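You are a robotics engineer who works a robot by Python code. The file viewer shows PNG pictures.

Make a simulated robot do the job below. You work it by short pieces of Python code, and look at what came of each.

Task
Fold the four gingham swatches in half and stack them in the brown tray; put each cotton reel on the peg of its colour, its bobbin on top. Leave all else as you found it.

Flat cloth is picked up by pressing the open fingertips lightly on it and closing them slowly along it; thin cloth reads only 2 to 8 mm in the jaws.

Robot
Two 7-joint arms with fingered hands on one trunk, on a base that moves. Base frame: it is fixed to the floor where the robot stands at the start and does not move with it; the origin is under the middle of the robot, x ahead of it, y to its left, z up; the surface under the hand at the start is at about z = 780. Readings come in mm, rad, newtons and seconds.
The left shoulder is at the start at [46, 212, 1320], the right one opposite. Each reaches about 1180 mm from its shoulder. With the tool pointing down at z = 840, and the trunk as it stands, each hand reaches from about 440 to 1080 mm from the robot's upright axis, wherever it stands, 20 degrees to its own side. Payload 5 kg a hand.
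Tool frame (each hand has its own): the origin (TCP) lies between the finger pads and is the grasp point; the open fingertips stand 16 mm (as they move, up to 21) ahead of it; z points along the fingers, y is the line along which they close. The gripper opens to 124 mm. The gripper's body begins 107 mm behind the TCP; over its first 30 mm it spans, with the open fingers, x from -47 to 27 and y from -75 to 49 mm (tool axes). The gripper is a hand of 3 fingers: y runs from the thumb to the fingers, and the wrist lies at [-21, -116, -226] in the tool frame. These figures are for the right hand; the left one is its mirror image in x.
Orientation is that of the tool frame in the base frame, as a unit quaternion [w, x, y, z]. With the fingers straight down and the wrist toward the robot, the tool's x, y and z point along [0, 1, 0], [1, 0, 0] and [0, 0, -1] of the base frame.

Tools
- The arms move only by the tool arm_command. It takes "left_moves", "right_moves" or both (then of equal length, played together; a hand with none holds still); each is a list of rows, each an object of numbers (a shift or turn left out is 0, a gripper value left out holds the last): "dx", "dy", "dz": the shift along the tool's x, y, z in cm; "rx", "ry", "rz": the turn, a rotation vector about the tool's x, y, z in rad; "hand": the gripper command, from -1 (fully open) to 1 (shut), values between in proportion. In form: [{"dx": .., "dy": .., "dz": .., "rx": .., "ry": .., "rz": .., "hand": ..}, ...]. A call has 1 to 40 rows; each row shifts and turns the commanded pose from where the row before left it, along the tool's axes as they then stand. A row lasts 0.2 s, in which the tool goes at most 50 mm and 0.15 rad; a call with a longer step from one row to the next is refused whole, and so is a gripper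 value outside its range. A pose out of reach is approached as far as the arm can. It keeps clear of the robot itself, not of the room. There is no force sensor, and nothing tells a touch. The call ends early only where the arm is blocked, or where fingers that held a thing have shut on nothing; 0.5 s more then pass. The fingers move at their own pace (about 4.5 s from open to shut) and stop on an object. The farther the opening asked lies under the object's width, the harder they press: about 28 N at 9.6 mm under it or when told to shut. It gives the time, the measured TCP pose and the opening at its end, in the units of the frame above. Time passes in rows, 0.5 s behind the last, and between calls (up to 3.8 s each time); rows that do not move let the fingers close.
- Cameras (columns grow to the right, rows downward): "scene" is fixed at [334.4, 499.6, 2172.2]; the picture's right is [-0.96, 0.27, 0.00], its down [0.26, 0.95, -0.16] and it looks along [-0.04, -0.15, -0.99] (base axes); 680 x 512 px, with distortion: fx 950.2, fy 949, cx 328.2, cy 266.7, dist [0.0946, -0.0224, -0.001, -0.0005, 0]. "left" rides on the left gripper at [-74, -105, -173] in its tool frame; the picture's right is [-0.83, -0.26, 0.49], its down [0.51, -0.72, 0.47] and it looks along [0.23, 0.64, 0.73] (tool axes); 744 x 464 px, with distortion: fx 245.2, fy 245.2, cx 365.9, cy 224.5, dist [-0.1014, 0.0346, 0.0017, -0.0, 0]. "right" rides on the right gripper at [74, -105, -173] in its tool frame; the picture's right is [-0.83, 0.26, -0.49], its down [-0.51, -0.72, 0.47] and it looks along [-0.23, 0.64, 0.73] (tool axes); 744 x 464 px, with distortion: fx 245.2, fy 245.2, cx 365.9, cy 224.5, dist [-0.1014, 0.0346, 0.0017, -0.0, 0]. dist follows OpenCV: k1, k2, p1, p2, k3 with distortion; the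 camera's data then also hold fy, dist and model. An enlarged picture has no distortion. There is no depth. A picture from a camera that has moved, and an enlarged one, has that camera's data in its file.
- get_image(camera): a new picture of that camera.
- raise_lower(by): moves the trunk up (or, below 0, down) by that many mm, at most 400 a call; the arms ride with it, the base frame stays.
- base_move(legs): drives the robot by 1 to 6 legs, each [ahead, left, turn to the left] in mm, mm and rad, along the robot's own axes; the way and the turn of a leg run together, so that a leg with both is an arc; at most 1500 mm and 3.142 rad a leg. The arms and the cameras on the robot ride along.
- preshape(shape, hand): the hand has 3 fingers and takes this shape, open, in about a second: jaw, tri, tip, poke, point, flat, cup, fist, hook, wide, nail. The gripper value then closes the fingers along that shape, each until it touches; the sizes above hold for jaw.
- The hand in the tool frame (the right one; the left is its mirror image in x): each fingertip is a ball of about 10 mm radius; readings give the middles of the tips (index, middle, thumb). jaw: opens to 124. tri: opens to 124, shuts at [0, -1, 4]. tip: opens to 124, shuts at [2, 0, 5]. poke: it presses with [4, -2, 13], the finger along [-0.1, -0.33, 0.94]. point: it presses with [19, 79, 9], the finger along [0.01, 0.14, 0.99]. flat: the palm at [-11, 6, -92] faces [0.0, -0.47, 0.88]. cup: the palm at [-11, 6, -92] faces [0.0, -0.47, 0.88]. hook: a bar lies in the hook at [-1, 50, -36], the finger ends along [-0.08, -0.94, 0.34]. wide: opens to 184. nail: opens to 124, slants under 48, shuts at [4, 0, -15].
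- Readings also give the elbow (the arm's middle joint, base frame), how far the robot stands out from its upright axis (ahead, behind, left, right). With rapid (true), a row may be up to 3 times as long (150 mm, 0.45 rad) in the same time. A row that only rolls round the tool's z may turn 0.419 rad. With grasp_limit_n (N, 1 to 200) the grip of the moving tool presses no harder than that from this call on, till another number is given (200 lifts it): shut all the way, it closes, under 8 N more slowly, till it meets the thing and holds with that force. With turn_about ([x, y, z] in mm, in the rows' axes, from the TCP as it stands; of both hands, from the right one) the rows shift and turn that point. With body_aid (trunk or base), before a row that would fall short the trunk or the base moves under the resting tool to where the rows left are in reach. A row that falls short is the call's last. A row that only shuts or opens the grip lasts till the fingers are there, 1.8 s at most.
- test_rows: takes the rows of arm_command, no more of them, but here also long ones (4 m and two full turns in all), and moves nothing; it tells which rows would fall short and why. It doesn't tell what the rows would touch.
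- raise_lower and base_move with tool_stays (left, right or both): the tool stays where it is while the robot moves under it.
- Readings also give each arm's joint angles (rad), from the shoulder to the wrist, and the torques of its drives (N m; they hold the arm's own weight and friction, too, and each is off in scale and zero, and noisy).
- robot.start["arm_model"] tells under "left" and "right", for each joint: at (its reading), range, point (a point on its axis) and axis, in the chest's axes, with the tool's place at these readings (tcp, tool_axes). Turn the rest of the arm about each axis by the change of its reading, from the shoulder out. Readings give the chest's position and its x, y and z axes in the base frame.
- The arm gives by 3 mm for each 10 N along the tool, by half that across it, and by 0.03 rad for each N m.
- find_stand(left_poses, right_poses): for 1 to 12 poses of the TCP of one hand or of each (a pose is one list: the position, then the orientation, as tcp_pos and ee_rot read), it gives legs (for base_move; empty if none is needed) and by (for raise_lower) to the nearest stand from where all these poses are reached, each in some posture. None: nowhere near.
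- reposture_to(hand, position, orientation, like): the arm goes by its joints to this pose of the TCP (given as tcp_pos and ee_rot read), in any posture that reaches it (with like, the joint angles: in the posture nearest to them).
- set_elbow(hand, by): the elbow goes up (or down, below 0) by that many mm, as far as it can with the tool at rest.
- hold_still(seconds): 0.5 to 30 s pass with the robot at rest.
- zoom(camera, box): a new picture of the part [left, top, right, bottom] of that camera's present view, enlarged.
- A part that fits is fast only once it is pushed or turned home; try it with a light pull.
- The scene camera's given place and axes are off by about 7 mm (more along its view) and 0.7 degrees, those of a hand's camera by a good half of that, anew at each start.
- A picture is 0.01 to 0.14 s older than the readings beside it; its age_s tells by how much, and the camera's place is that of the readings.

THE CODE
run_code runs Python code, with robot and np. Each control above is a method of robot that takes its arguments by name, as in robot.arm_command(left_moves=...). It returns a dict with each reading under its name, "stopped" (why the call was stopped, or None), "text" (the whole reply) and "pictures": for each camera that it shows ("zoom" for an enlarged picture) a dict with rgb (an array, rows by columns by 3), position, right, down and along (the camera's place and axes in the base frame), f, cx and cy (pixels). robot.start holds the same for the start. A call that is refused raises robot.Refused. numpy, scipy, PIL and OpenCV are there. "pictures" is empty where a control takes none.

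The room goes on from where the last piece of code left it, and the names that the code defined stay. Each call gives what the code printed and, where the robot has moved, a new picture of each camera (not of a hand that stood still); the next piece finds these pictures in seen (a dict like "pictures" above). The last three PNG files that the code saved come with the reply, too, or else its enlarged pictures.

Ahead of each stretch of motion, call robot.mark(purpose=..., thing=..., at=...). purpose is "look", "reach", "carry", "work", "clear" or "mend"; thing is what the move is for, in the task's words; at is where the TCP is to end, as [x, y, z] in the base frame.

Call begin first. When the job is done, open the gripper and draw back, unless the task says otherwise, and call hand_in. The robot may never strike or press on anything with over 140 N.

Request:
begin()

```text
The code runs in /workdir/runs/start0.
clock: 0.0
left_tcp_pos: [404.3, 613.6, 926.2]
left_ee_rot: [0.001, 0.707, 0.708, 0.003]
left_opening: 123.7
left_shape: jaw
left_fingertips: [[-8.6, 70.9, 3.7], [15.4, 70.7, 5.4], [-0.5, -71.9, 2.0]]
left_joint angles: [-0.319, 0.749, 0.82, 2.115, 1.079, -1.223, -0.113]
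left_joint torques: [0.43, 26.12, 13.52, 11.04, 0.37, 1.37, 0.2]
left_elbow: [-133.8, 557.1, 1039.1]
right_tcp_pos: [501.8, 47.7, 916.6]
right_ee_rot: [-0.004, 0.706, 0.708, -0.002]
right_opening: 123.7
right_shape: jaw
right_fingertips: [[9.0, 71.5, 4.5], [-15.8, 72.5, 5.4], [0.0, -72.6, 2.4]]
right_joint angles: [1.489, 0.51, -1.641, 2.276, 0.497, -1.71, 1.714]
right_joint torques: [29.57, 1.07, 19.25, 7.24, -0.88, -0.37, 0.6]
right_elbow: [445.1, -414.0, 1145.9]
trunk travel left (down, up): [-506.0, 57.0]
robot x, y, heading: [-2.9, 4.4, 0.004]
stands out: [600.0, 260.0, 700.0, 480.0]
chest position: [26.9, 0.1, 1326.8]
chest axes: [[0.948, 0.0, -0.3182], [0.0, 1.0, 0.0], [0.3182, 0.0, 0.948]]
at 0 s; pictures: scene, right, left
```

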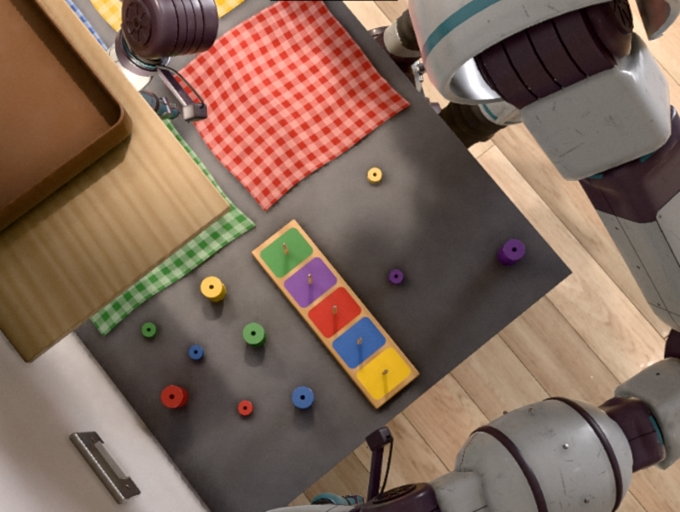

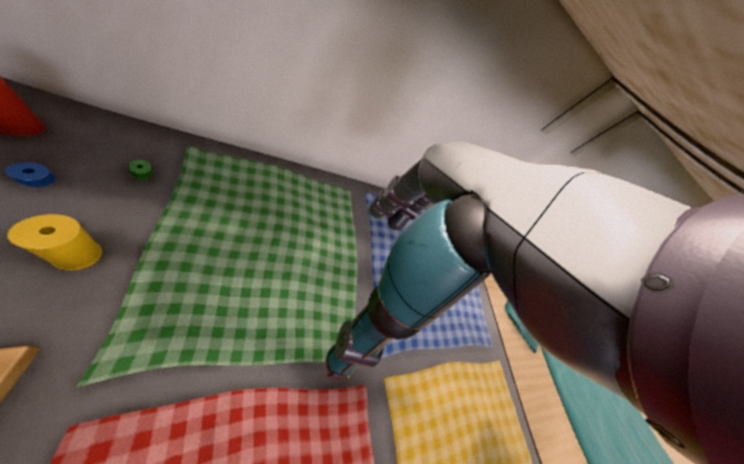

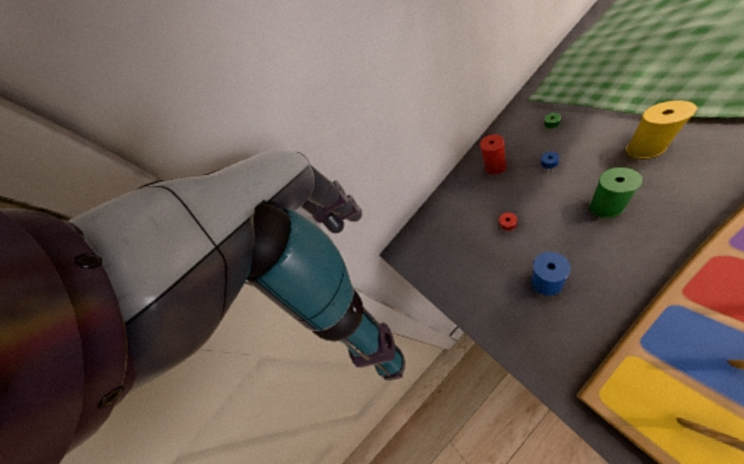

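```python
import numpy as np, cv2, json
from PIL import Image
s=robot.start
print({k:(type(v).__name__) for k,v in s.items()})
print(s['text'])
for c,p in s['pictures'].items():
    print(c,{k:(v if k!='rgb' else v.shape) for k,v in p.items()})
print(json.dumps(s['arm_model'],default=lambda o: np.array(o).tolist()))
def save(img,name,scale=1):
    im=Image.fromarray(np.asarray(img).astype(np.uint8))
    if scale!=1: im=im.resize((int(im.width*scale),int(im.height*scale)),Image.LANCZOS)
    im.save(name)
save(s['pictures']['scene']['rgb'],'scene0.png',2)
```

```text
{'stopped': 'NoneType', 'text': 'str', 'clock': 'float', 'left_tcp_pos': 'list', 'left_ee_rot': 'list', 'left_opening': 'float', 'left_shape': 'str', 'left_fingertips': 'list', 'left_joint angles': 'list', 'left_joint torques': 'list', 'left_elbow': 'list', 'right_tcp_pos': 'list', 'right_ee_rot': 'list', 'right_opening': 'float', 'right_shape': 'str', 'right_fingertips': 'list', 'right_joint angles': 'list', 'right_joint torques': 'list', 'right_elbow': 'list', 'trunk travel left (down, up)': 'list', 'robot x, y, heading': 'list', 'stands out': 'list', 'chest position': 'list', 'chest axes': 'list', 'pictures': 'dict', 'arm_model': 'dict'}
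clock: 0.0
left_tcp_pos: [404.3, 613.6, 926.2]
left_ee_rot: [0.001, 0.707, 0.708, 0.003]
left_opening: 123.7
left_shape: jaw
left_fingertips: [[-8.6, 70.9, 3.7], [15.4, 70.7, 5.4], [-0.5, -71.9, 2.0]]
left_joint angles: [-0.319, 0.749, 0.82, 2.115, 1.079, -1.223, -0.113]
left_joint torques: [0.43, 26.12, 13.52, 11.04, 0.37, 1.37, 0.2]
left_elbow: [-133.8, 557.1, 1039.1]
right_tcp_pos: [501.8, 47.7, 916.6]
right_ee_rot: [-0.004, 0.706, 0.708, -0.002]
right_opening: 123.7
right_shape: jaw
right_fingertips: [[9.0, 71.5, 4.5], [-15.8, 72.5, 5.4], [0.0, -72.6, 2.4]]
right_joint angles: [1.489, 0.51, -1.641, 2.276, 0.497, -1.71, 1.714]
right_joint torques: [29.57, 1.07, 19.25, 7.24, -0.88, -0.37, 0.6]
right_elbow: [445.1, -414.0, 1145.9]
trunk travel left (down, up): [-506.0, 57.0]
robot x, y, heading: [-2.9, 4.4, 0.004]
stands out: [600.0, 260.0, 700.0, 480.0]
chest position: [26.9, 0.1, 1326.8]
chest axes: [[0.948, 0.0, -0.3182], [0.0, 1.0, 0.0], [0.3182, 0.0, 0.948]]
scene {'position': array([ 334.4,  499.6, 2172.2]), 'right': array([-0.9635,  0.2678,  0.    ]), 'down': array([ 0.2644,  0.9512, -0.1589]), 'along': array([-0.0426, -0.1531, -0.9873]), 'f': 950.2, 'cx': 328.2, 'cy': 266.7, 'fy': 949.0, 'dist': array([ 0.0946, -0.0224, -0.001 , -0.0005,  0.    ]), 'model': 'radial', 'age_s': 0.107, 'rgb': (512, 680, 3)}
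right {'position': array([ 398.2,  121.6, 1091.6]), 'right': array([ 0.2687, -0.8297,  0.4892]), 'down': array([-0.7235, -0.5092, -0.4662]), 'along': array([ 0.6359, -0.2286, -0.7371]), 'f': 245.2, 'cx': 365.9, 'cy': 224.5, 'fy': 245.2, 'dist': array([-0.1014,  0.0346,  0.0017, -0.    ,  0.    ]), 'model': 'radial', 'age_s': 0.028, 'rgb': (464, 744, 3)}
left {'position': array([ 298.8,  539.4, 1098.8]), 'right': array([-0.2585, -0.8287, -0.4964]), 'down': array([-0.72  ,  0.5079, -0.4729]), 'along': array([ 0.644 ,  0.2351, -0.728 ]), 'f': 245.2, 'cx': 365.9, 'cy': 224.5, 'fy': 245.2, 'dist': array([-0.1014,  0.0346,  0.0017, -0.    ,  0.    ]), 'model': 'radial', 'age_s': 0.039, 'rgb': (464, 744, 3)}
{"left": {"at": [-0.31922, 0.74857, 0.82065, 2.11534, 1.07949, -1.2233, -0.11275], "range": [[-1.15192, 2.96706], [-0.40143, 2.56563], [-2.56563, 2.56563], [0.03491, 2.51327], [-2.86234, 2.86234], [-2.00713, 2.00713], [-3.00197, 3.00197]], "point": [[20.0, 127.9, 0.0], [20.0, 211.7, 0.0], [-13.0, 309.4, -99.8], [-61.1, 556.6, -323.5], [60.7, 602.4, -257.9], [302.9, 634.2, -83.2], [348.4, 634.4, -114.1]], "axis": [[0.0, -1.0, 0.0], [0.9495, 0.0, -0.3138], [0.2299, -0.6806, 0.6957], [0.5491, -0.4995, -0.6701], [-0.8064, -0.106, -0.5818], [0.0654, -0.9938, 0.0903], [-0.8272, -0.0034, 0.5619]], "slides": [false, false, false, false, false, false, false], "tcp": [485.2, 613.8, -259.4], "tool_axes": [[-0.0023, 1.0, 0.0027], [0.9466, 0.0013, 0.3225], [0.3225, 0.0033, -0.9466]]}, "right": {"at": [1.48824, 0.50876, -1.64043, 2.27556, 0.49672, -1.71077, 1.71444], "range": [[-1.15192, 2.96706], [-0.40143, 2.56563], [-2.56563, 2.56563], [0.03491, 2.51327], [-2.86234, 2.86234], [-2.00713, 2.00713], [-3.00197, 3.00197]], "point": [[20.0, -128.0, 0.0], [20.0, -211.7, 0.0], [144.9, -281.6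, -10.3], [453.6, -413.5, -38.4], [460.3, -268.2, -48.1], [400.5, 25.9, -59.1], [445.6, 26.0, -90.6]], "axis": [[0.0, -1.0, 0.0], [-0.0825, 0.0, -0.9966], [0.8704, -0.4871, -0.072], [0.116, 0.0608, 0.9914], [-0.1993, 0.9792, -0.0367], [0.5658, 0.1456, 0.8116], [0.8201, 0.003, -0.5722]], "slides": [false, false, false, false, false, false, false], "tcp": [580.5, 47.9, -237.5], "tool_axes": [[-0.0038, 1.0, -0.0003], [0.9505, 0.0037, 0.3106], [0.3106, 0.0009, -0.9505]]}}
at 0 s; pictures: scene0.png
```

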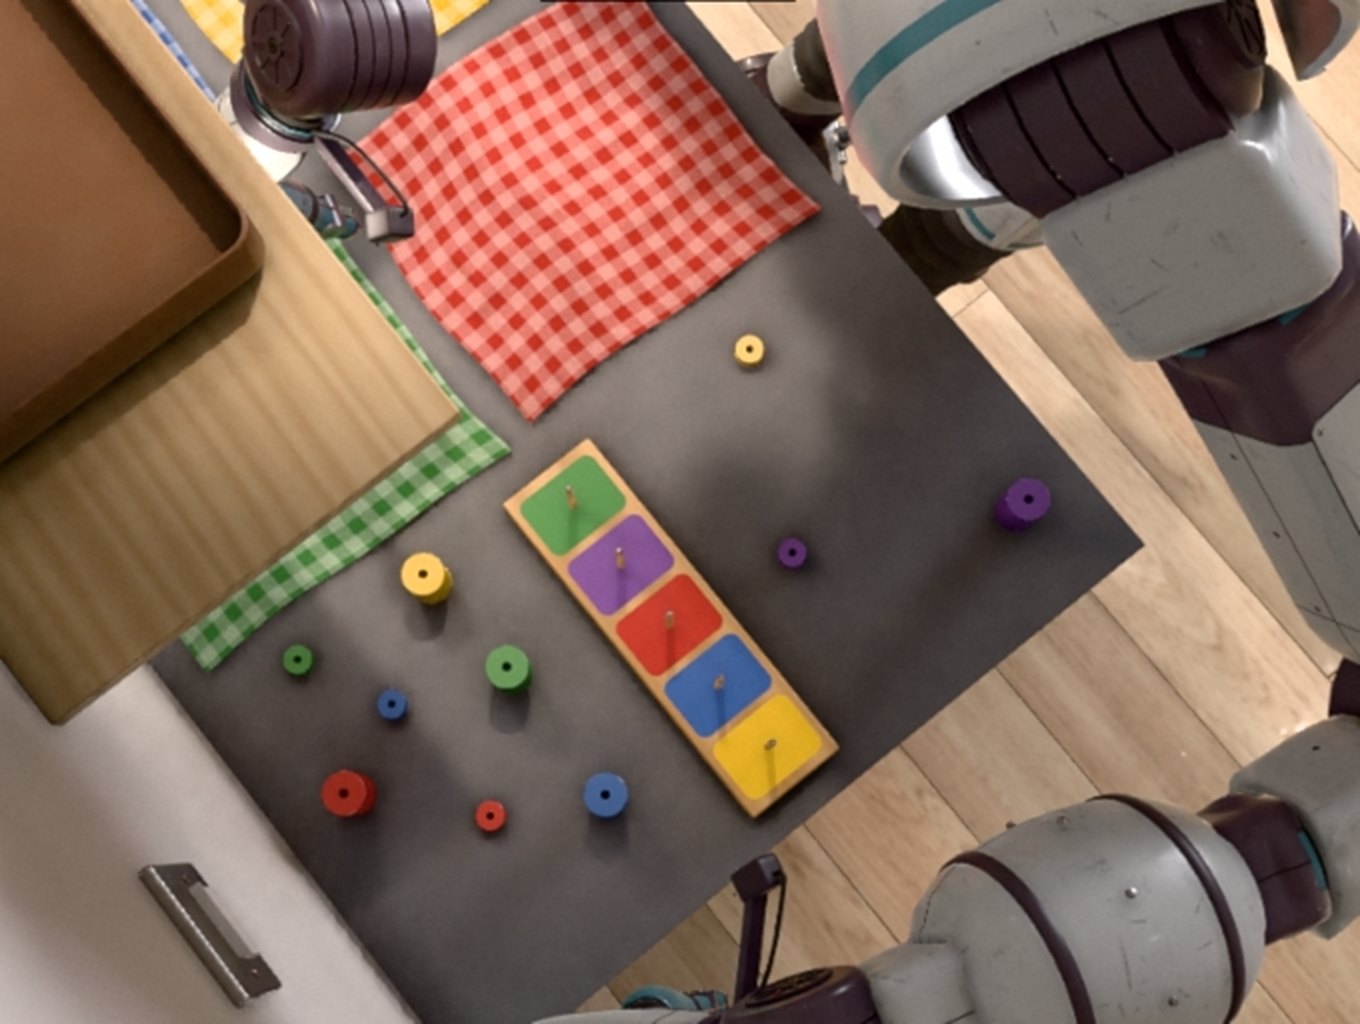

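```python
from scipy.spatial.transform import Rotation as Rot
def ray(p,u,v):
    f=p['f']; fy=p.get('fy',f)
    K=np.array([[f,0,p['cx']],[0,fy,p['cy']],[0,0,1.]])
    d=p.get('dist',None)
    if d is not None:
        x,y=cv2.undistortPointsIter(np.array([[[u,v]]],float),K,np.array(d,float),None,None,(cv2.TERM_CRITERIA_COUNT|cv2.TERM_CRITERIA_EPS,100,1e-9))[0,0]
    else:
        x,y=(u-p['cx'])/f,(v-p['cy'])/fy
    r=x*np.array(p['right'])+y*np.array(p['down'])+np.array(p['along'])
    return np.array(p['position'],float), r/np.linalg.norm(r)
def onz(p,u,v,z):
    o,r=ray(p,u,v); return o+r*(z-o[2])/r[2]
def proj(p,P):
    P=np.atleast_2d(np.array(P,float))-np.array(p['position'])
    c=np.stack([P@np.array(p['right']),P@np.array(p['down']),P@np.array(p['along'])],1)
    x=c[:,0]/c[:,2]; y=c[:,1]/c[:,2]
    d=p.get('dist',None)
    if d is not None:
        k1,k2,p1,p2,k3=d; r2=x*x+y*y; k=1+k1*r2+k2*r2*r2+k3*r2**3
        x,y=x*k+2*p1*x*y+p2*(r2+2*x*x), y*k+p1*(r2+2*y*y)+2*p2*x*y
    return np.stack([p['f']*x+p['cx'],p.get('fy',p['f'])*y+p['cy']],1)
def tri(obs):
    A=np.zeros((3,3));b=np.zeros(3);rs=[]
    for p,u,v in obs:
        o,r=ray(p,u,v); M=np.eye(3)-np.outer(r,r); A+=M;b+=M@o; rs.append((o,M))
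    X=np.linalg.solve(A,b)
    return X,[round(float(np.linalg.norm(M@(X-o))),1) for o,M in rs]
np.set_printoptions(precision=1,suppress=True,linewidth=160)
P0=s['pictures']; sc=P0['scene']
for n,(u,v) in dict(corner=(571,272),edge1=(330,0),edge2=(290,512),back1=(75,332),back2=(207,512),redA=(409,105),redB=(265,210),greenA=(255,225),greenB=(104,335),b1=(293,220),b2=(252,252),b3=(378,408),b4=(419,374)).items():
    print(n,onz(sc,u,v,780))
save(P0['right']['rgb'],'r0.png',2); save(P0['left']['rgb'],'l0.png',2)
z=robot.zoom(camera='scene',box=[0,0,270,240]); print({k:(v if k!='rgb' else v.shape) for k,v in z['pictures']['zoom'].items()})
save(z['pictures']['zoom']['rgb'],'z0.png')
```

```text
corner [-68.4 387.3 780. ]
edge1 [ 160.  -117.2  780. ]
edge2 [420.8 608.9 780. ]
back1 [655.7 278.  780. ]
back2 [533.8 577.  780. ]
redA [ 89.2  76.5 780. ]
redB [342.4 175.5 780. ]
greenA [362.7 193.6 780. ]
greenB [616.5 293.6 780. ]
b1 [306.1 201.4 780. ]
b2 [377.5 232.  780. ]
b3 [260.4 502.7 780. ]
b4 [189.4 471.7 780. ]
{'position': array([ 334.4,  499.6, 2172.2]), 'right': array([-1. ,  0.3,  0. ]), 'down': array([ 0.3,  1. , -0.2]), 'along': array([-0. , -0.2, -1. ]), 'f': 2044.9, 'cx': 751.2, 'cy': 569.7, 'age_s': 0.107, 'rgb': (513, 680, 3)}
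at 0 s; pictures: r0.png, l0.png, z0.png
```

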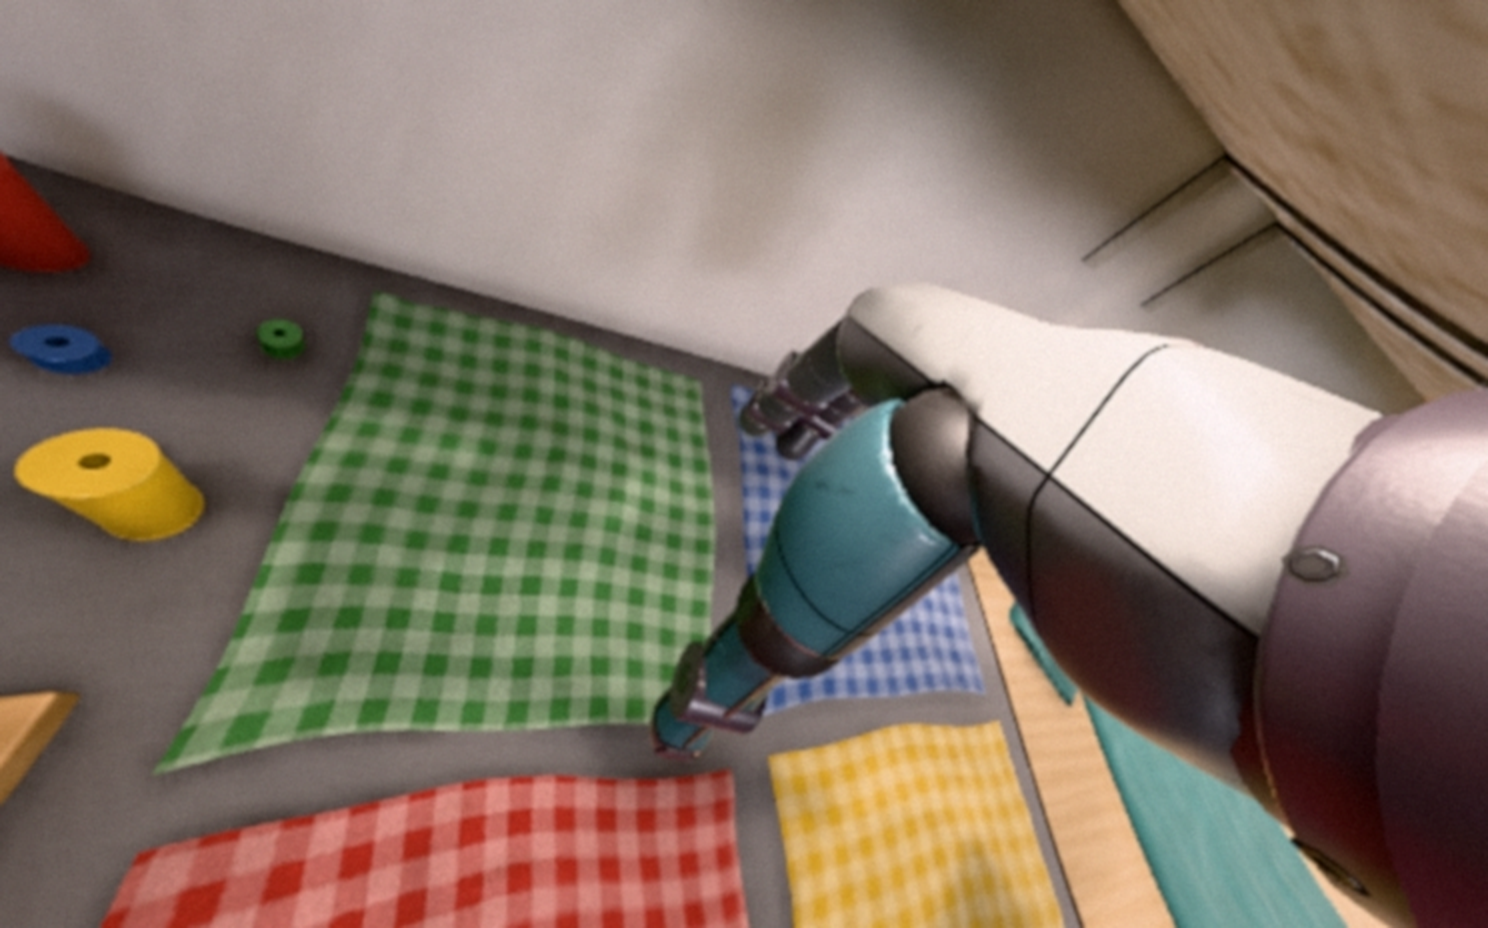

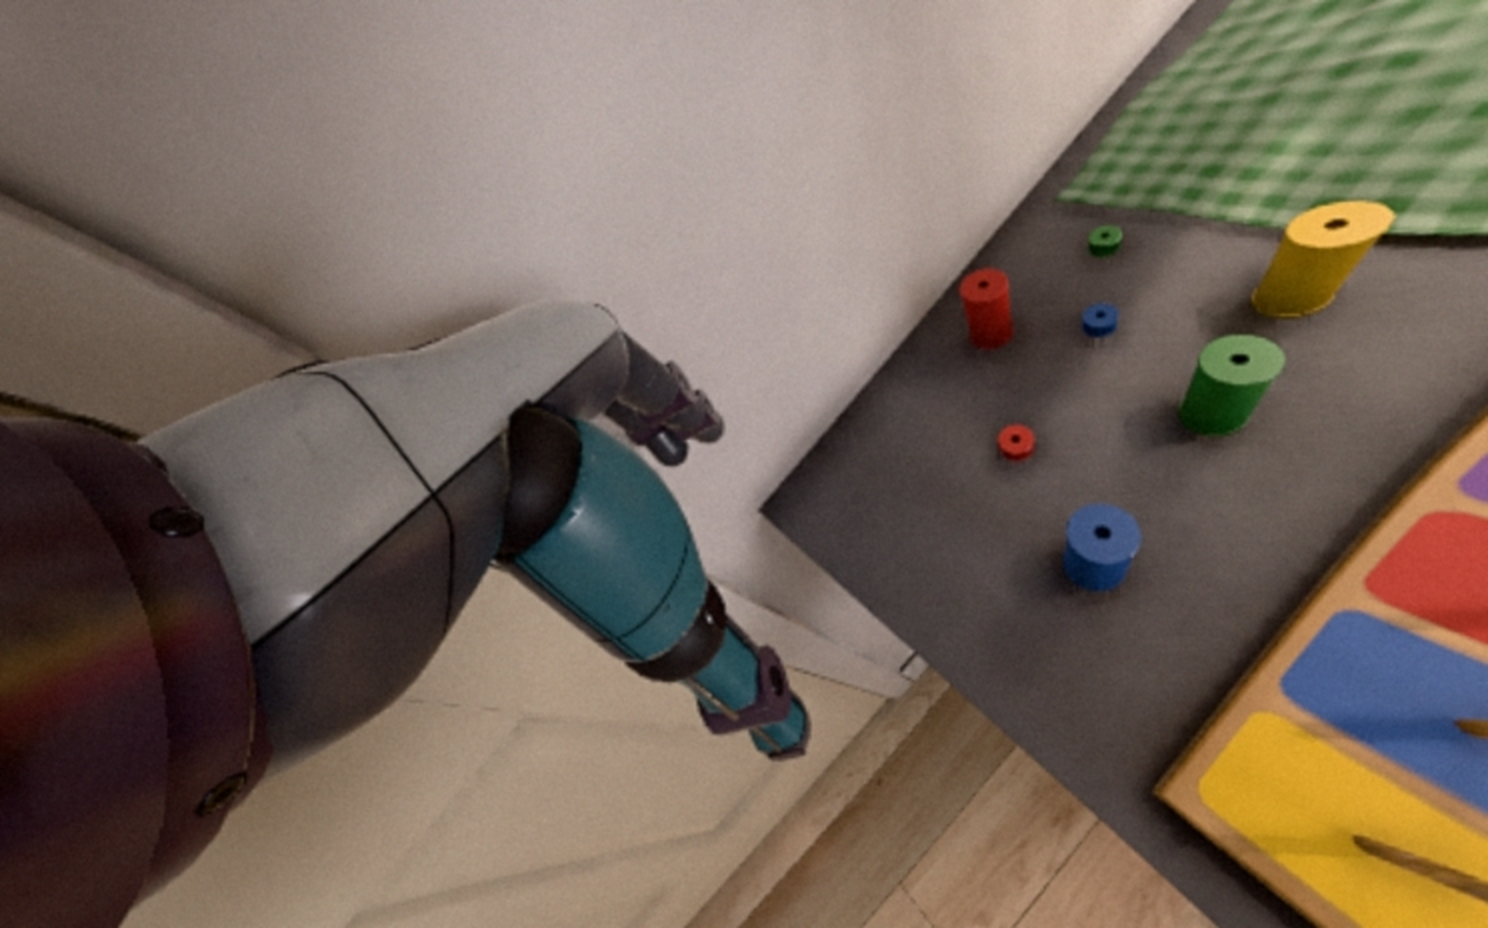

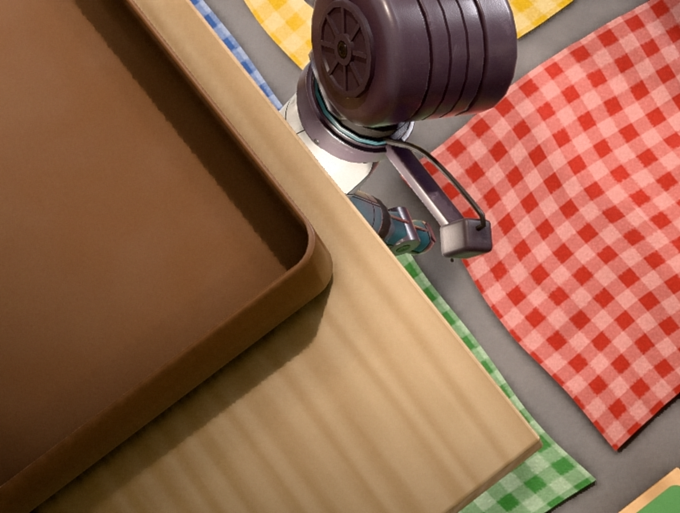

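```python
R0=P0['right'];L0=P0['left']
print('yel reel',tri([(sc,211.3,287),(R0,47,230.5),(L0,668,112)]))
print('grn bob',tri([(sc,148.7,329.7),(R0,140,166.5),(L0,552.5,118)]))
print('blu bob',tri([(sc,195.7,352),(R0,29,171),(L0,550,157.5)]))
print('red reel',tri([(sc,171.7,396.7),(L0,491.7,142.5)]))
print('grn reel',tri([(sc,253.2,333.5),(L0,620,179.5)]))
print('blu reel',tri([(sc,302.5,397.3),(L0,551.3,266.3)]))
print('red bob',tri([(sc,245,408),(L0,507.7,219.5)]))
print('green corner A',tri([(sc,255,225),(R0,78,386)]))
print('green corner B',tri([(sc,104,335),(R0,187,147),(L0,529,99)]))
print('board',tri([(sc,378,408),(L0,578,397)]), tri([(sc,252,252),(R0,39,347)]))
for n,(u,v) in dict(gA=(78,386),gB=(187,147),gC=(350,191),gD=(352,362),bB=(366,193),bD=(492,345),yA=(385,378),yB=(500,361),rC=(366,386),rB=(68,428),wall1=(0,77),wall2=(380,186),side1=(485,280),side2=(540,464)).items():
    print(n,onz(R0,u,v,780))
for n,(u,v) in dict(corner=(380,255),wall1=(598,0),side=(610,464)).items():
    print(n,onz(L0,u,v,780))
for z in range(1100,1500,50):
    print(z,onz(sc,28,361,z),onz(sc,229,206,z),onz(sc,62,0,z))
```

```text
yel reel (array([444.9, 282.2, 838. ]), [5.7, 3.7, 6.0])
grn bob (array([549.3, 312.3, 798.5]), [6.2, 3.7, 5.4])
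blu bob (array([492.2, 361. , 799.2]), [5.4, 3.7, 5.8])
red reel (array([536.9, 414.3, 836.2]), [4.2, 4.2])
grn reel (array([407.8, 357.8, 830.6]), [4.3, 4.3])
blu reel (array([363.6, 463.2, 834.2]), [4.1, 4.1])
red bob (array([446.3, 455.5, 798.6]), [4.2, 4.2])
green corner A (array([362.7, 199.2, 804.6]), [0.5, 0.5])
green corner B (array([612.6, 301.9, 793.4]), [6.3, 5.2, 5.2])
board (array([259.8, 501.7, 706.4]), [3.5, 3.5]) (array([377.2, 236.9, 804.9]), [0.4, 0.4])
gA [360.2 206.  780. ]
gB [616.5 311.3 780. ]
gC [715.4  75.3 780. ]
gD [459.4 -21.1 780. ]
bB [733.9  46.4 780. ]
bD [ 577.  -287.4  780. ]
yA [457.1 -73.4 780. ]
yB [ 555.4 -308.3  780. ]
rC [440.  -48.7 780. ]
rB [339.8 189.8 780. ]
wall1 [574.1 474.6 780. ]
wall2 [773.6  25.4 780. ]
side1 [ 710.3 -272.8  780. ]
side2 [ 428.9 -388.5  780. ]
corner [509.7 637.4 780. ]
wall1 [753.   78.6 780. ]
side [231.2 518.4 780. ]
1100 [ 638.8  346.5 1100. ] [ 379.3  234.3 1100. ] [ 505.1  -57.7 1100. ]
1150 [ 624.6  353.7 1150. ] [ 377.2  246.7 1150. ] [ 497.1  -31.7 1150. ]
1200 [ 610.4  360.8 1200. ] [ 375.1  259.1 1200. ] [ 489.1   -5.7 1200. ]
1250 [ 596.2  368.  1250. ] [ 373.   271.5 1250. ] [ 481.2   20.3 1250. ]
1300 [ 582.   375.1 1300. ] [ 370.9  283.8 1300. ] [ 473.2   46.3 1300. ]
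1350 [ 567.8  382.2 1350. ] [ 368.8  296.2 1350. ] [ 465.3   72.3 1350. ]
1400 [ 553.7  389.4 1400. ] [ 366.8  308.6 1400. ] [ 457.3   98.2 1400. ]
1450 [ 539.5  396.5 1450. ] [ 364.7  320.9 1450. ] [ 449.3  124.2 1450. ]
at 0 s; pictures: none, as the robot has not moved
```

```python
def zm(cam,box,name=None):
    p=robot.zoom(camera=cam,box=[int(b) for b in box])['pictures']['zoom']
    if name: save(p['rgb'],name)
    return p
Z={}
Z['s_board']=zm('scene',[240,210,430,420],'a.png')
Z['l_peg']=zm('left',[560,300,744,464],'b.png')
Z['r_shelf']=zm('right',[480,0,744,230],'c.png')
```

```text
at 0 s; pictures: a.png, b.png, c.png
```

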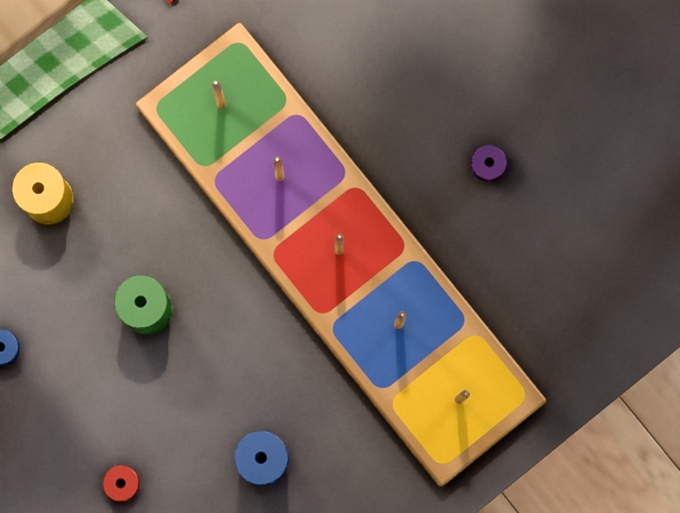

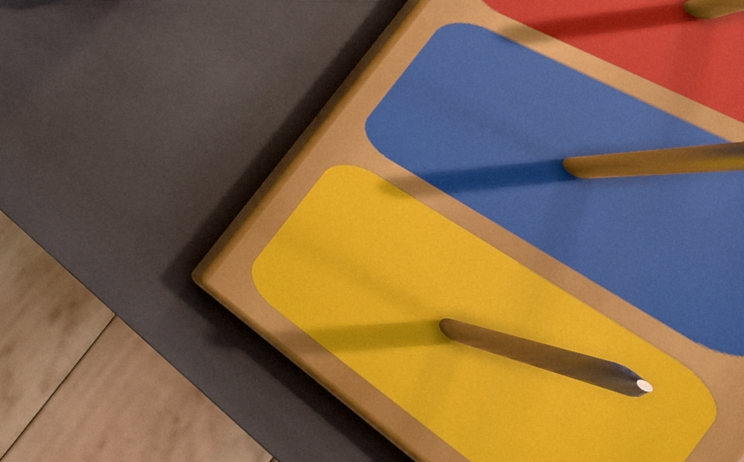

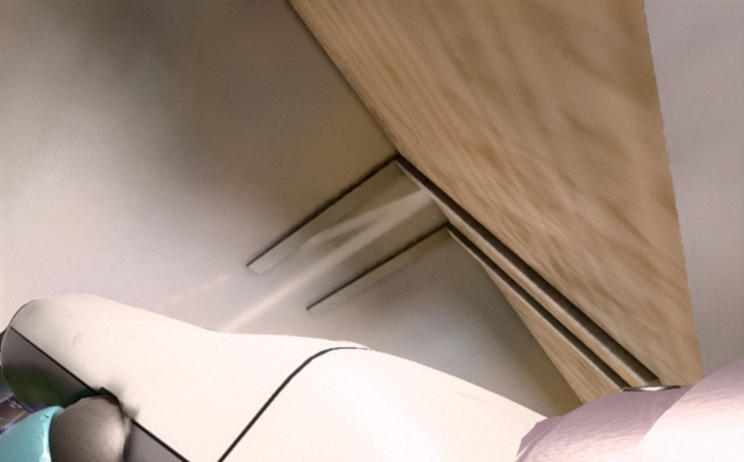

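```python
TH=np.radians(23.9)
def setTH(t):
    global TH,U,W,Zv
    TH=t; U=np.array([np.cos(t),np.sin(t),0]); W=np.array([-np.sin(t),np.cos(t),0]); Zv=np.array([0,0,1.])
setTH(TH)
def T(P): P=np.array(P,float); return np.stack([P@U,P@W,P[...,2]],-1)
def B(u,w,z): return u*U+w*W+z*Zv
def onu(p,u,v,uu):
    o,r=ray(p,u,v); return o+r*(uu-o@U)/(r@U)
p=Z['r_shelf']
for uv in [(290,0),(398,153),(450,226),(585,405),(250,268),(309,309)]:
    print(uv,T(onu(p,*uv,717)))
zu=T(onu(p,398,153,717))[2]
for uv in [(644,0),(701,370),(660,385),(622,390)]:
    print(uv,T(onz(p,*uv,zu)))
for n,(u,v) in dict(gA=(78,386),gB=(187,147),gC=(350,191),gD=(352,362),bB=(366,193),bD=(492,345),yA=(385,378),yB=(500,361),rC=(366,386),rB=(68,428),wall1=(0,77),wall2=(380,186),side1=(485,280),side2=(540,464)).items():
    print(n,T(onz(R0,u,v,780)))
for n,(u,v) in dict(corner=(571,272),edge1=(330,0),edge2=(290,512),back1=(75,332),back2=(207,512),redA=(409,105),redB=(265,210),greenA=(255,225),greenB=(104,335),b1=(293,220),b2=(252,252),b3=(378,408),b4=(419,374)).items():
    print(n,T(onz(sc,u,v,780)))
for z in (1130,1150,1170):
    print(z,[T(onz(sc,*uv,z)) for uv in [(28,361),(229,206),(62,0)]])
    print('  tray',[T(onz(sc,*uv,z+30)) for uv in [(126,112),(0,212),(42,0)]])
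Z['r_side']=zm('right',[440,230,744,464],'a.png')
Z['l_floor']=zm('left',[150,260,560,464],'b.png')
Z['s_rob']=zm('scene',[330,0,680,260],'c.png')
```

```text
(290, 0) [ 717.  -297.7 1125.9]
(398, 153) [ 717.  -462.1 1124.3]
(450, 226) [ 717.  -585.7 1123.2]
(585, 405) [  717.  -1255.8  1123.3]
(250, 268) [ 717.  -469.6 1023.1]
(309, 309) [ 717.  -582.3 1023.6]
(644, 0) [ 488.2 -156.9 1124.3]
(701, 370) [ 490.1 -360.3 1124.3]
(660, 385) [ 516.5 -469.4 1124.3]
(622, 390) [ 562.7 -637.  1124.3]
gA [412.7  42.4 780. ]
gB [689.7  34.9 780. ]
gC [ 684.5 -221.   780. ]
gD [ 411.5 -205.4  780. ]
bB [ 689.7 -254.9  780. ]
bD [ 411.1 -496.5  780. ]
yA [ 388.2 -252.2  780. ]
yB [ 382.9 -506.9  780. ]
rC [ 382.5 -222.8  780. ]
rB [387.5  35.9 780. ]
wall1 [717.1 201.4 780. ]
wall2 [ 717.5 -290.2  780. ]
side1 [ 538.9 -537.2  780. ]
side2 [ 234.7 -528.9  780. ]
corner [ 94.3 381.8 780. ]
edge1 [  98.8 -171.9  780. ]
edge2 [631.5 386.2 780. ]
back1 [712.1 -11.5 780. ]
back2 [721.8 311.3 780. ]
redA [112.5  33.8 780. ]
redB [384.2  21.7 780. ]
greenA [410.1  30.1 780. ]
greenB [682.6  18.6 780. ]
b1 [361.4  60.1 780. ]
b2 [439.2  59.2 780. ]
b3 [441.8 354.1 780. ]
b4 [364.3 354.5 780. ]
1130 [array([ 718.4,   65.4, 1130. ]), array([ 443.6,   67.9, 1130. ]), array([ 440.3, -241.2, 1130. ])]
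  tray [array([ 466.8,  -79. , 1160. ]), array([ 639.6,  -74.9, 1160. ]), array([ 459.4, -238.6, 1160. ])]
1150 [array([ 714.4,   70.3, 1150. ]), array([ 444.8,   72.7, 1150. ]), array([ 441.6, -230.4, 1150. ])]
  tray [array([ 467.6,  -71.1, 1180. ]), array([ 637. ,  -67.1, 1180. ]), array([ 460.4, -227.6, 1180. ])]
1170 [array([ 710.3,   75.2, 1170. ]), array([ 446.1,   77.6, 1170. ]), array([ 442.9, -219.6, 1170. ])]
  tray [array([ 468.4,  -63.2, 1200. ]), array([ 634.4,  -59.3, 1200. ]), array([ 461.3, -216.5, 1200. ])]
at 0 s; pictures: a.png, b.png, c.png
```

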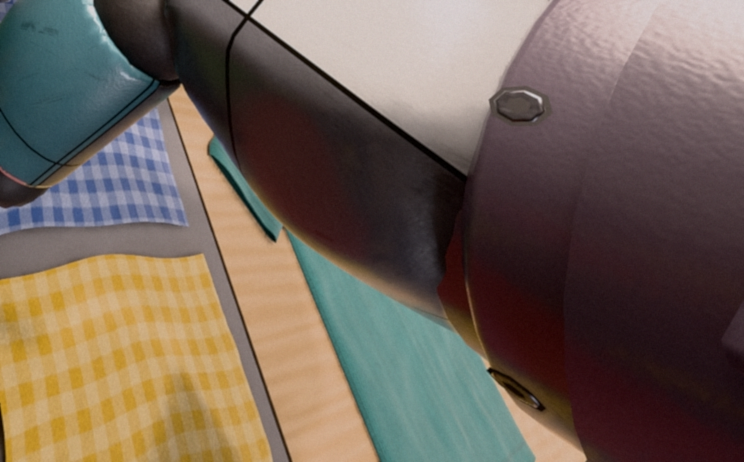

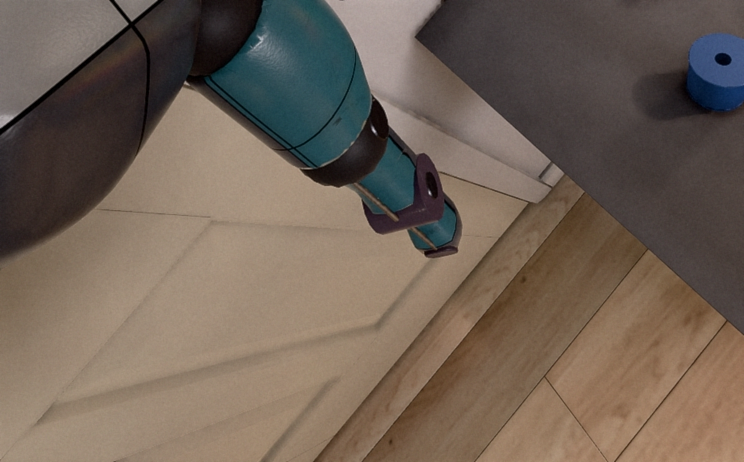

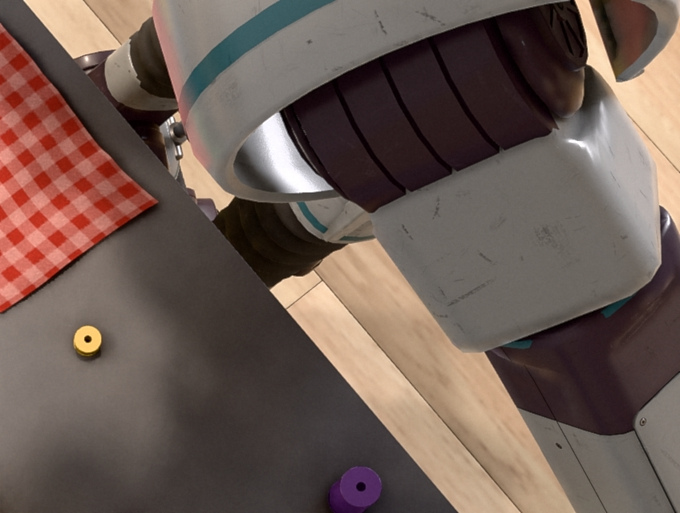

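```python
Z['s_sh1']=zm('scene',[0,280,130,400],'a.png')
Z['r_sh2']=zm('right',[620,0,744,200],'b.png')
Z['s_hand']=zm('scene',[90,0,250,130],'c.png')
for k in ('r_shelf','r_sh2'): print({a:b for a,b in Z[k].items() if a!='rgb'})
```

```text
{'position': array([ 398.2,  121.6, 1091.6]), 'right': array([ 0.3, -0.8,  0.5]), 'down': array([-0.7, -0.5, -0.5]), 'along': array([ 0.6, -0.2, -0.7]), 'f': 455.1, 'cx': -99.2, 'cy': 451.6, 'age_s': 0.028}
{'position': array([ 398.2,  121.6, 1091.6]), 'right': array([ 0.3, -0.8,  0.5]), 'down': array([-0.7, -0.5, -0.5]), 'along': array([ 0.6, -0.2, -0.7]), 'f': 530.4, 'cx': -343.6, 'cy': 518.8, 'age_s': 0.028}
at 0 s; pictures: a.png, b.png, c.png
```

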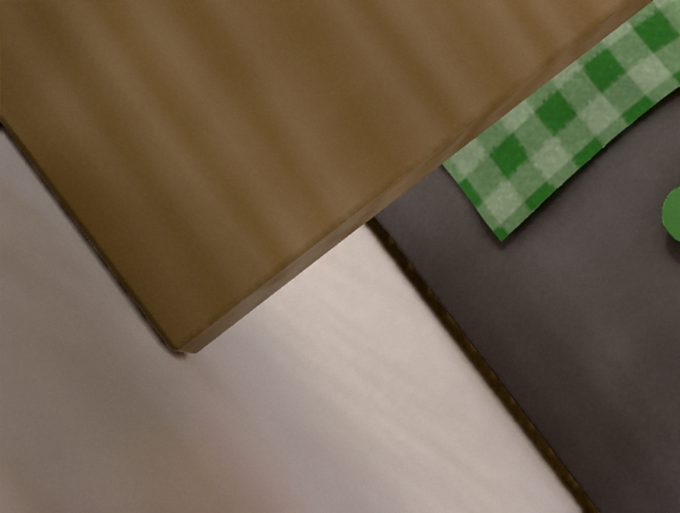

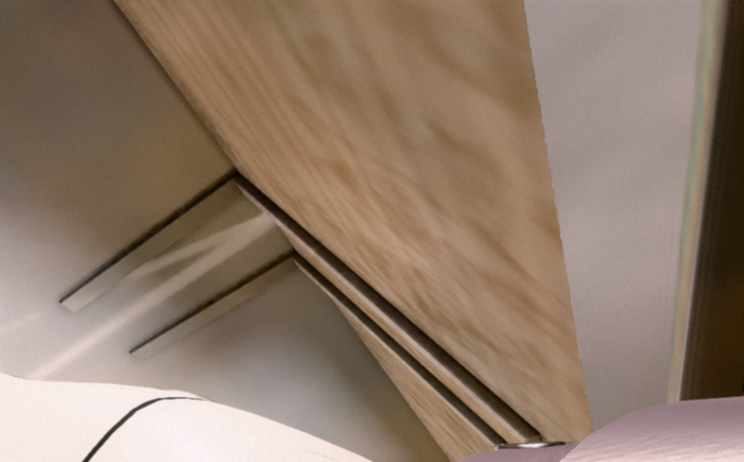

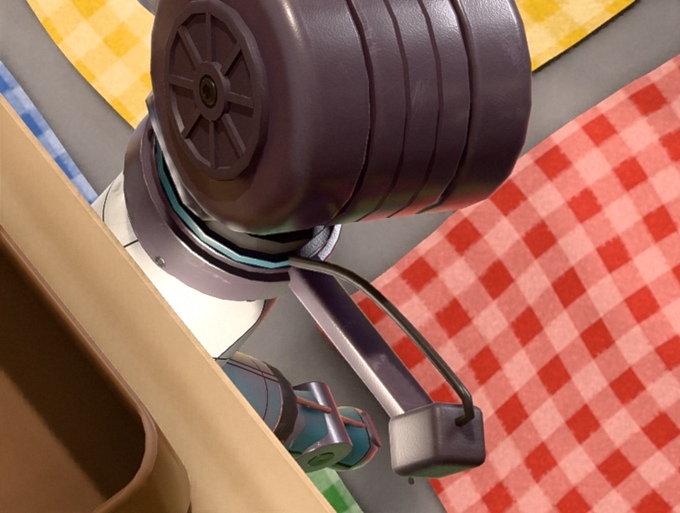

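```python
def Rq(q): return Rot.from_quat([q[1],q[2],q[3],q[0]]).as_matrix()
def pose(r,h): return np.array(r[h+'_tcp_pos'],float),Rq(r[h+'_ee_rot'])
p,R=pose(s,'right')
for n,t in dict(cam=[74,-105,-173],wrist=[-21,-116,-226],thumb=[0,-72.6,2.4]).items():
    X=p+R@np.array(t); print(n,T(X),proj(Z['s_hand'],X))
for uv in [(180,350),(197,352),(0,125),(372,220),(590,512)]:
    print(uv,[T(onz(Z['s_sh1'],*uv,z)) for z in (780,1100,1125,1145)])
for uv in [(0,105),(335,512)]:
    print(uv,[T(onz(Z['s_hand'],*uv,z)) for z in (1100,1125,1145)])
np.set_printoptions(precision=3)
for uv in [(115,0),(237,168),(296,256),(450,460),(524,0),(591,430),(540,440),(700,0),(668,400)]:
    o,r=ray(Z['r_sh2'],*uv); r=T(r); print(uv,r,r[2]/r[0])
np.set_printoptions(precision=1)
```

```text
cam [ 412.9  -50.7 1090.7] [[416.2 475.6]]
wrist [ 365.  -133.6 1143.5] [[343.2 102. ]]
thumb [ 411.6 -130.5  914.8] [[349.5 459.4]]
(180, 350) [array([791., -20., 780.]), array([ 726. ,   58.5, 1100. ]), array([ 720.9,   64.6, 1125. ]), array([ 716.8,   69.5, 1145. ])]
(197, 352) [array([786.9, -15.8, 780. ]), array([ 722.8,   61.7, 1100. ]), array([ 717.8,   67.8, 1125. ]), array([ 713.8,   72.6, 1145. ])]
(0, 125) [array([ 792.8, -121.1,  780. ]), array([ 727.3,  -19.4, 1100. ]), array([ 722.2,  -11.4, 1125. ]), array([ 718.1,   -5.1, 1145. ])]
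(372, 220) [array([713.9, -13.9, 780. ]), array([ 666.6,   63.1, 1100. ]), array([ 662.9,   69.2, 1125. ]), array([ 659.9,   74. , 1145. ])]
(590, 512) [array([716.5, 111.9, 780. ]), array([ 668.6,  160. , 1100. ]), array([ 664.9,  163.8, 1125. ]), array([ 661.9,  166.8, 1145. ])]
(0, 105) [array([ 438.8, -217.3, 1100. ]), array([ 440.4, -204.7, 1125. ]), array([ 441.7, -194.7, 1145. ])]
(335, 512) [array([ 439. ,  -53.9, 1100. ]), array([ 440.6,  -45.2, 1125. ]), array([ 441.9,  -38.2, 1145. ])]
(115, 0) [ 0.766 -0.637  0.086] 0.1126663959181175
(237, 168) [ 0.594 -0.802  0.066] 0.11076758299216756
(296, 256) [ 0.493 -0.869  0.051] 0.1035183201373625
(450, 460) [ 0.249 -0.968  0.026] 0.10351687726383944
(524, 0) [ 0.553 -0.798  0.241] 0.43640060497187616
(591, 430) [ 0.233 -0.967  0.1  ] 0.4276346885205123
(540, 440) [ 0.24  -0.968  0.076] 0.3150877838030046
(700, 0) [ 0.48  -0.83   0.282] 0.5876997661700678
(668, 400) [ 0.236 -0.962  0.139] 0.5882796256069079
at 0 s; pictures: none, as the robot has not moved
```

```python
def qR(R):
    q=Rot.from_matrix(R).as_quat(); return [float(q[3]),float(q[0]),float(q[1]),float(q[2])]
def ori(yaw=0,pitch=0,roll=0):
    # degrees, in table axes; pitch>0: fingers swing forward; yaw>0: to the left
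    R0_=np.stack([W,U,-Zv],1)
    return Rot.from_rotvec(Zv*np.radians(yaw)).as_matrix()@Rot.from_rotvec(U*np.radians(roll)).as_matrix()@Rot.from_rotvec(-W*np.radians(pitch)).as_matrix()@R0_
def P7(p,R): return [float(x) for x in p]+qR(R)
print(ori(0,30)[:,2])
L=[];Rr=[]
for (u,w,z,pt) in [(249,-93,795,0),(250,-380,795,0),(550,-88,795,0),(550,-376,795,0),(380,-228,1340,30),(645,-228,1340,30),(510,-228,1160,35),(330,-228,1150,15)]:
    L.append(P7(B(u,w+100,z),ori(0,pt)));Rr.append(P7(B(u,w-100,z),ori(0,pt)))
r=robot.find_stand(left_poses=L,right_poses=Rr); print(r['text'])
print(B(-310,-235,0))
for uv in [(680,0),(680,100),(660,60),(680,250),(680,512),(450,330)]: print(uv,T(onz(sc,*uv,0)))
```

```text
[ 0.5  0.2 -0.9]
legs: [[-150.0, -300.0, 0.0], [0.0, 0.0, 0.262]]
by: 0.0
[-188.2 -340.4    0. ]
(680, 0) [-768.6   86.4    0. ]
(680, 100) [-603.7  269.7    0. ]
(660, 60) [-634.   167.1    0. ]
(680, 250) [-362.1  534.3    0. ]
(680, 512) [ 37.4 960.8   0. ]
(450, 330) [164.1 341.7   0. ]
at 0 s; pictures: scene
```

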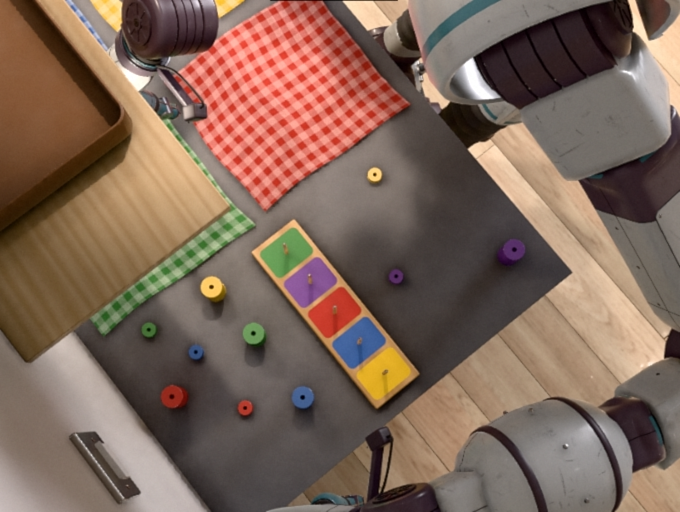

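```python
def leg_to(cur,goal):
    x,y,h=cur; X,Y,H=goal; th=H-h
    d=np.array([[np.cos(h),np.sin(h)],[-np.sin(h),np.cos(h)]])@np.array([X-x,Y-y])
    if abs(th)>1e-4:
        V=np.array([[np.sin(th),-(1-np.cos(th))],[1-np.cos(th),np.sin(th)]])/th
        d=np.linalg.solve(V,d)
    return [float(d[0]),float(d[1]),float(th)]
g=B(-310,-235,0)
leg=leg_to([0,0,0],[g[0],g[1],TH]); print(leg)
robot.mark(purpose='reach',thing='red gingham swatch',at=[float(x) for x in B(192,-187,917)])
last=robot.base_move(legs=[leg]); print(last['text'])
```

```text
[-256.4786881236426, -296.23828910158716, 0.41713369122664473]
clock: 3.3
left_tcp_pos: [-65.7, 390.6, 925.6]
left_ee_rot: [-0.001, 0.548, 0.837, 0.002]
left_opening: 123.7
left_shape: jaw
left_fingertips: [[-8.6, 70.9, 3.7], [15.4, 70.7, 5.4], [-0.5, -71.9, 2.0]]
left_joint angles: [-0.319, 0.749, 0.82, 2.115, 1.079, -1.223, -0.113]
left_joint torques: [0.74, 26.2, 13.33, 11.04, 0.54, 1.2, 0.27]
left_elbow: [-536.9, 123.1, 1039.0]
right_tcp_pos: [248.9, -89.6, 916.2]
right_ee_rot: [-0.002, 0.547, 0.837, -0.004]
right_opening: 123.7
right_shape: jaw
right_fingertips: [[9.0, 71.5, 4.5], [-15.8, 72.5, 5.4], [0.0, -72.6, 2.4]]
right_joint angles: [1.489, 0.51, -1.641, 2.276, 0.497, -1.71, 1.714]
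right_joint torques: [28.79, 1.12, 20.94, 6.17, -0.99, -0.38, 0.38]
right_elbow: [380.0, -536.1, 1146.0]
trunk travel left (down, up): [-506.0, 57.0]
robot x, y, heading: [-191.7, -336.9, 0.407]
stands out: [600.0, 260.0, 700.0, 480.0]
chest position: [-167.2, -322.4, 1326.6]
chest axes: [[0.8694, 0.3774, -0.319], [-0.3984, 0.9172, -0.0006], [0.2924, 0.1277, 0.9477]]
at 3 s; pictures: scene, right, left
```

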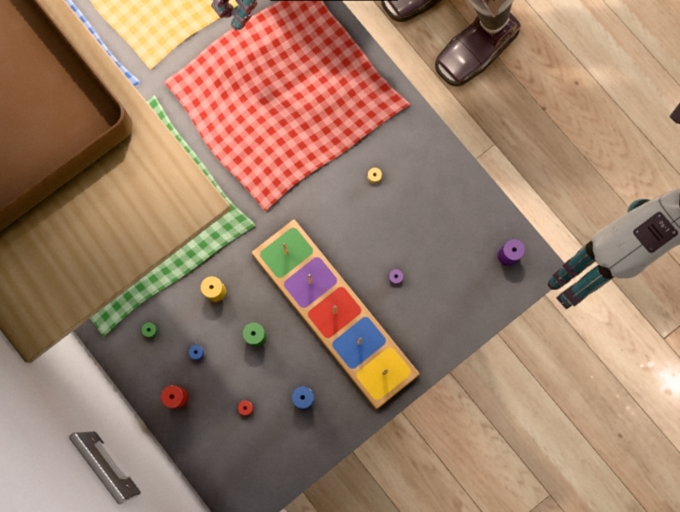

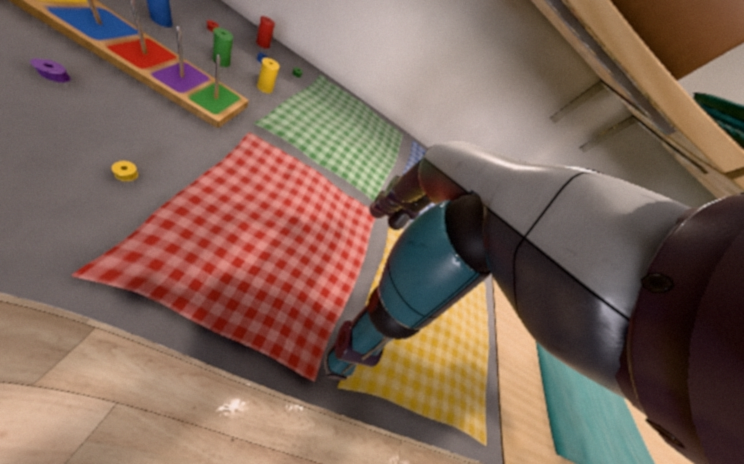

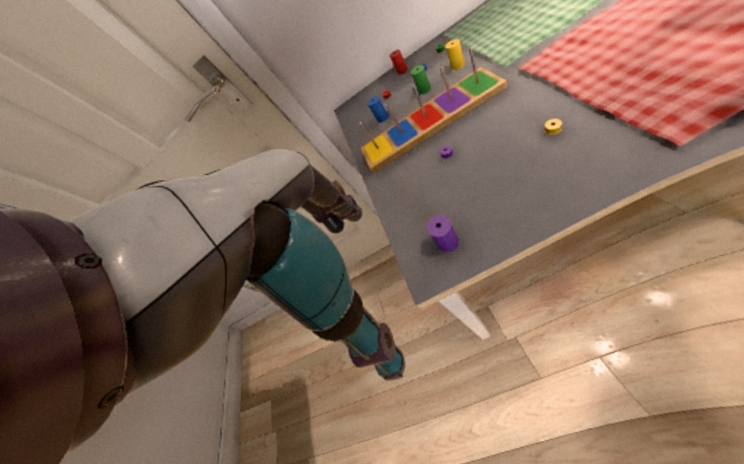

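```python
P1=dict(seen); S1=last
Z['r1_shelf']=zm('right',[500,0,744,200],'a.png')
Z['r1_red']=zm('right',[60,110,420,400],'b.png')
Z['s1_red']=zm('scene',[130,0,430,230],'c.png')
R1=P1['right'];L1=P1['left']
for n,(u,v) in dict(rA=(75,274),rB=(250,134),rC=(376,207),rD=(315,381),yD=(337,388),yE=(486,444),gA=(256,124),gB=(322,77),gC=(404,133),gD=(376,200),ybob=(124.5,168)).items():
    print(n,T(onz(R1,u,v,782)))
for n,(u,v) in dict(rA=(679,146),rB=(520,68),corner=(416,304),back=(334,110)).items():
    print(n,T(onz(L1,u,v,782)))
for n,(u,v) in dict(rA=(409,105),rB=(265,210),rC=(165,80),gD=(147,101),gA=(255,225),yA=(150,68),bA=(138,83)).items():
    print(n,T(onz(P1['scene'],u,v,782)))
```

```text
rA [118.5  44.1 782. ]
rB [391.9  33.7 782. ]
rC [ 403.5 -213.2  782. ]
rD [ 114.  -212.6  782. ]
yD [ 115.4 -241.1  782. ]
yE [ 113.5 -493.6  782. ]
gA [419.8  40.  782. ]
gB [688.   28.4 782. ]
gC [ 697.9 -219.4  782. ]
gD [ 419.4 -208.6  782. ]
ybob [234.2 101.9 782. ]
rA [127.4  36.1 782. ]
rB [402.4  20.  782. ]
corner [105.9 383.2 782. ]
back [734.8 379.1 782. ]
rA [113.1  34.2 782. ]
rB [384.3  22.1 782. ]
rC [ 374.8 -231.1  782. ]
gD [ 416.3 -222.2  782. ]
gA [410.2  30.5 782. ]
yA [ 380.7 -260.3  782. ]
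bA [ 409.3 -253.1  782. ]
at 3 s; pictures: a.png, b.png, c.png
```

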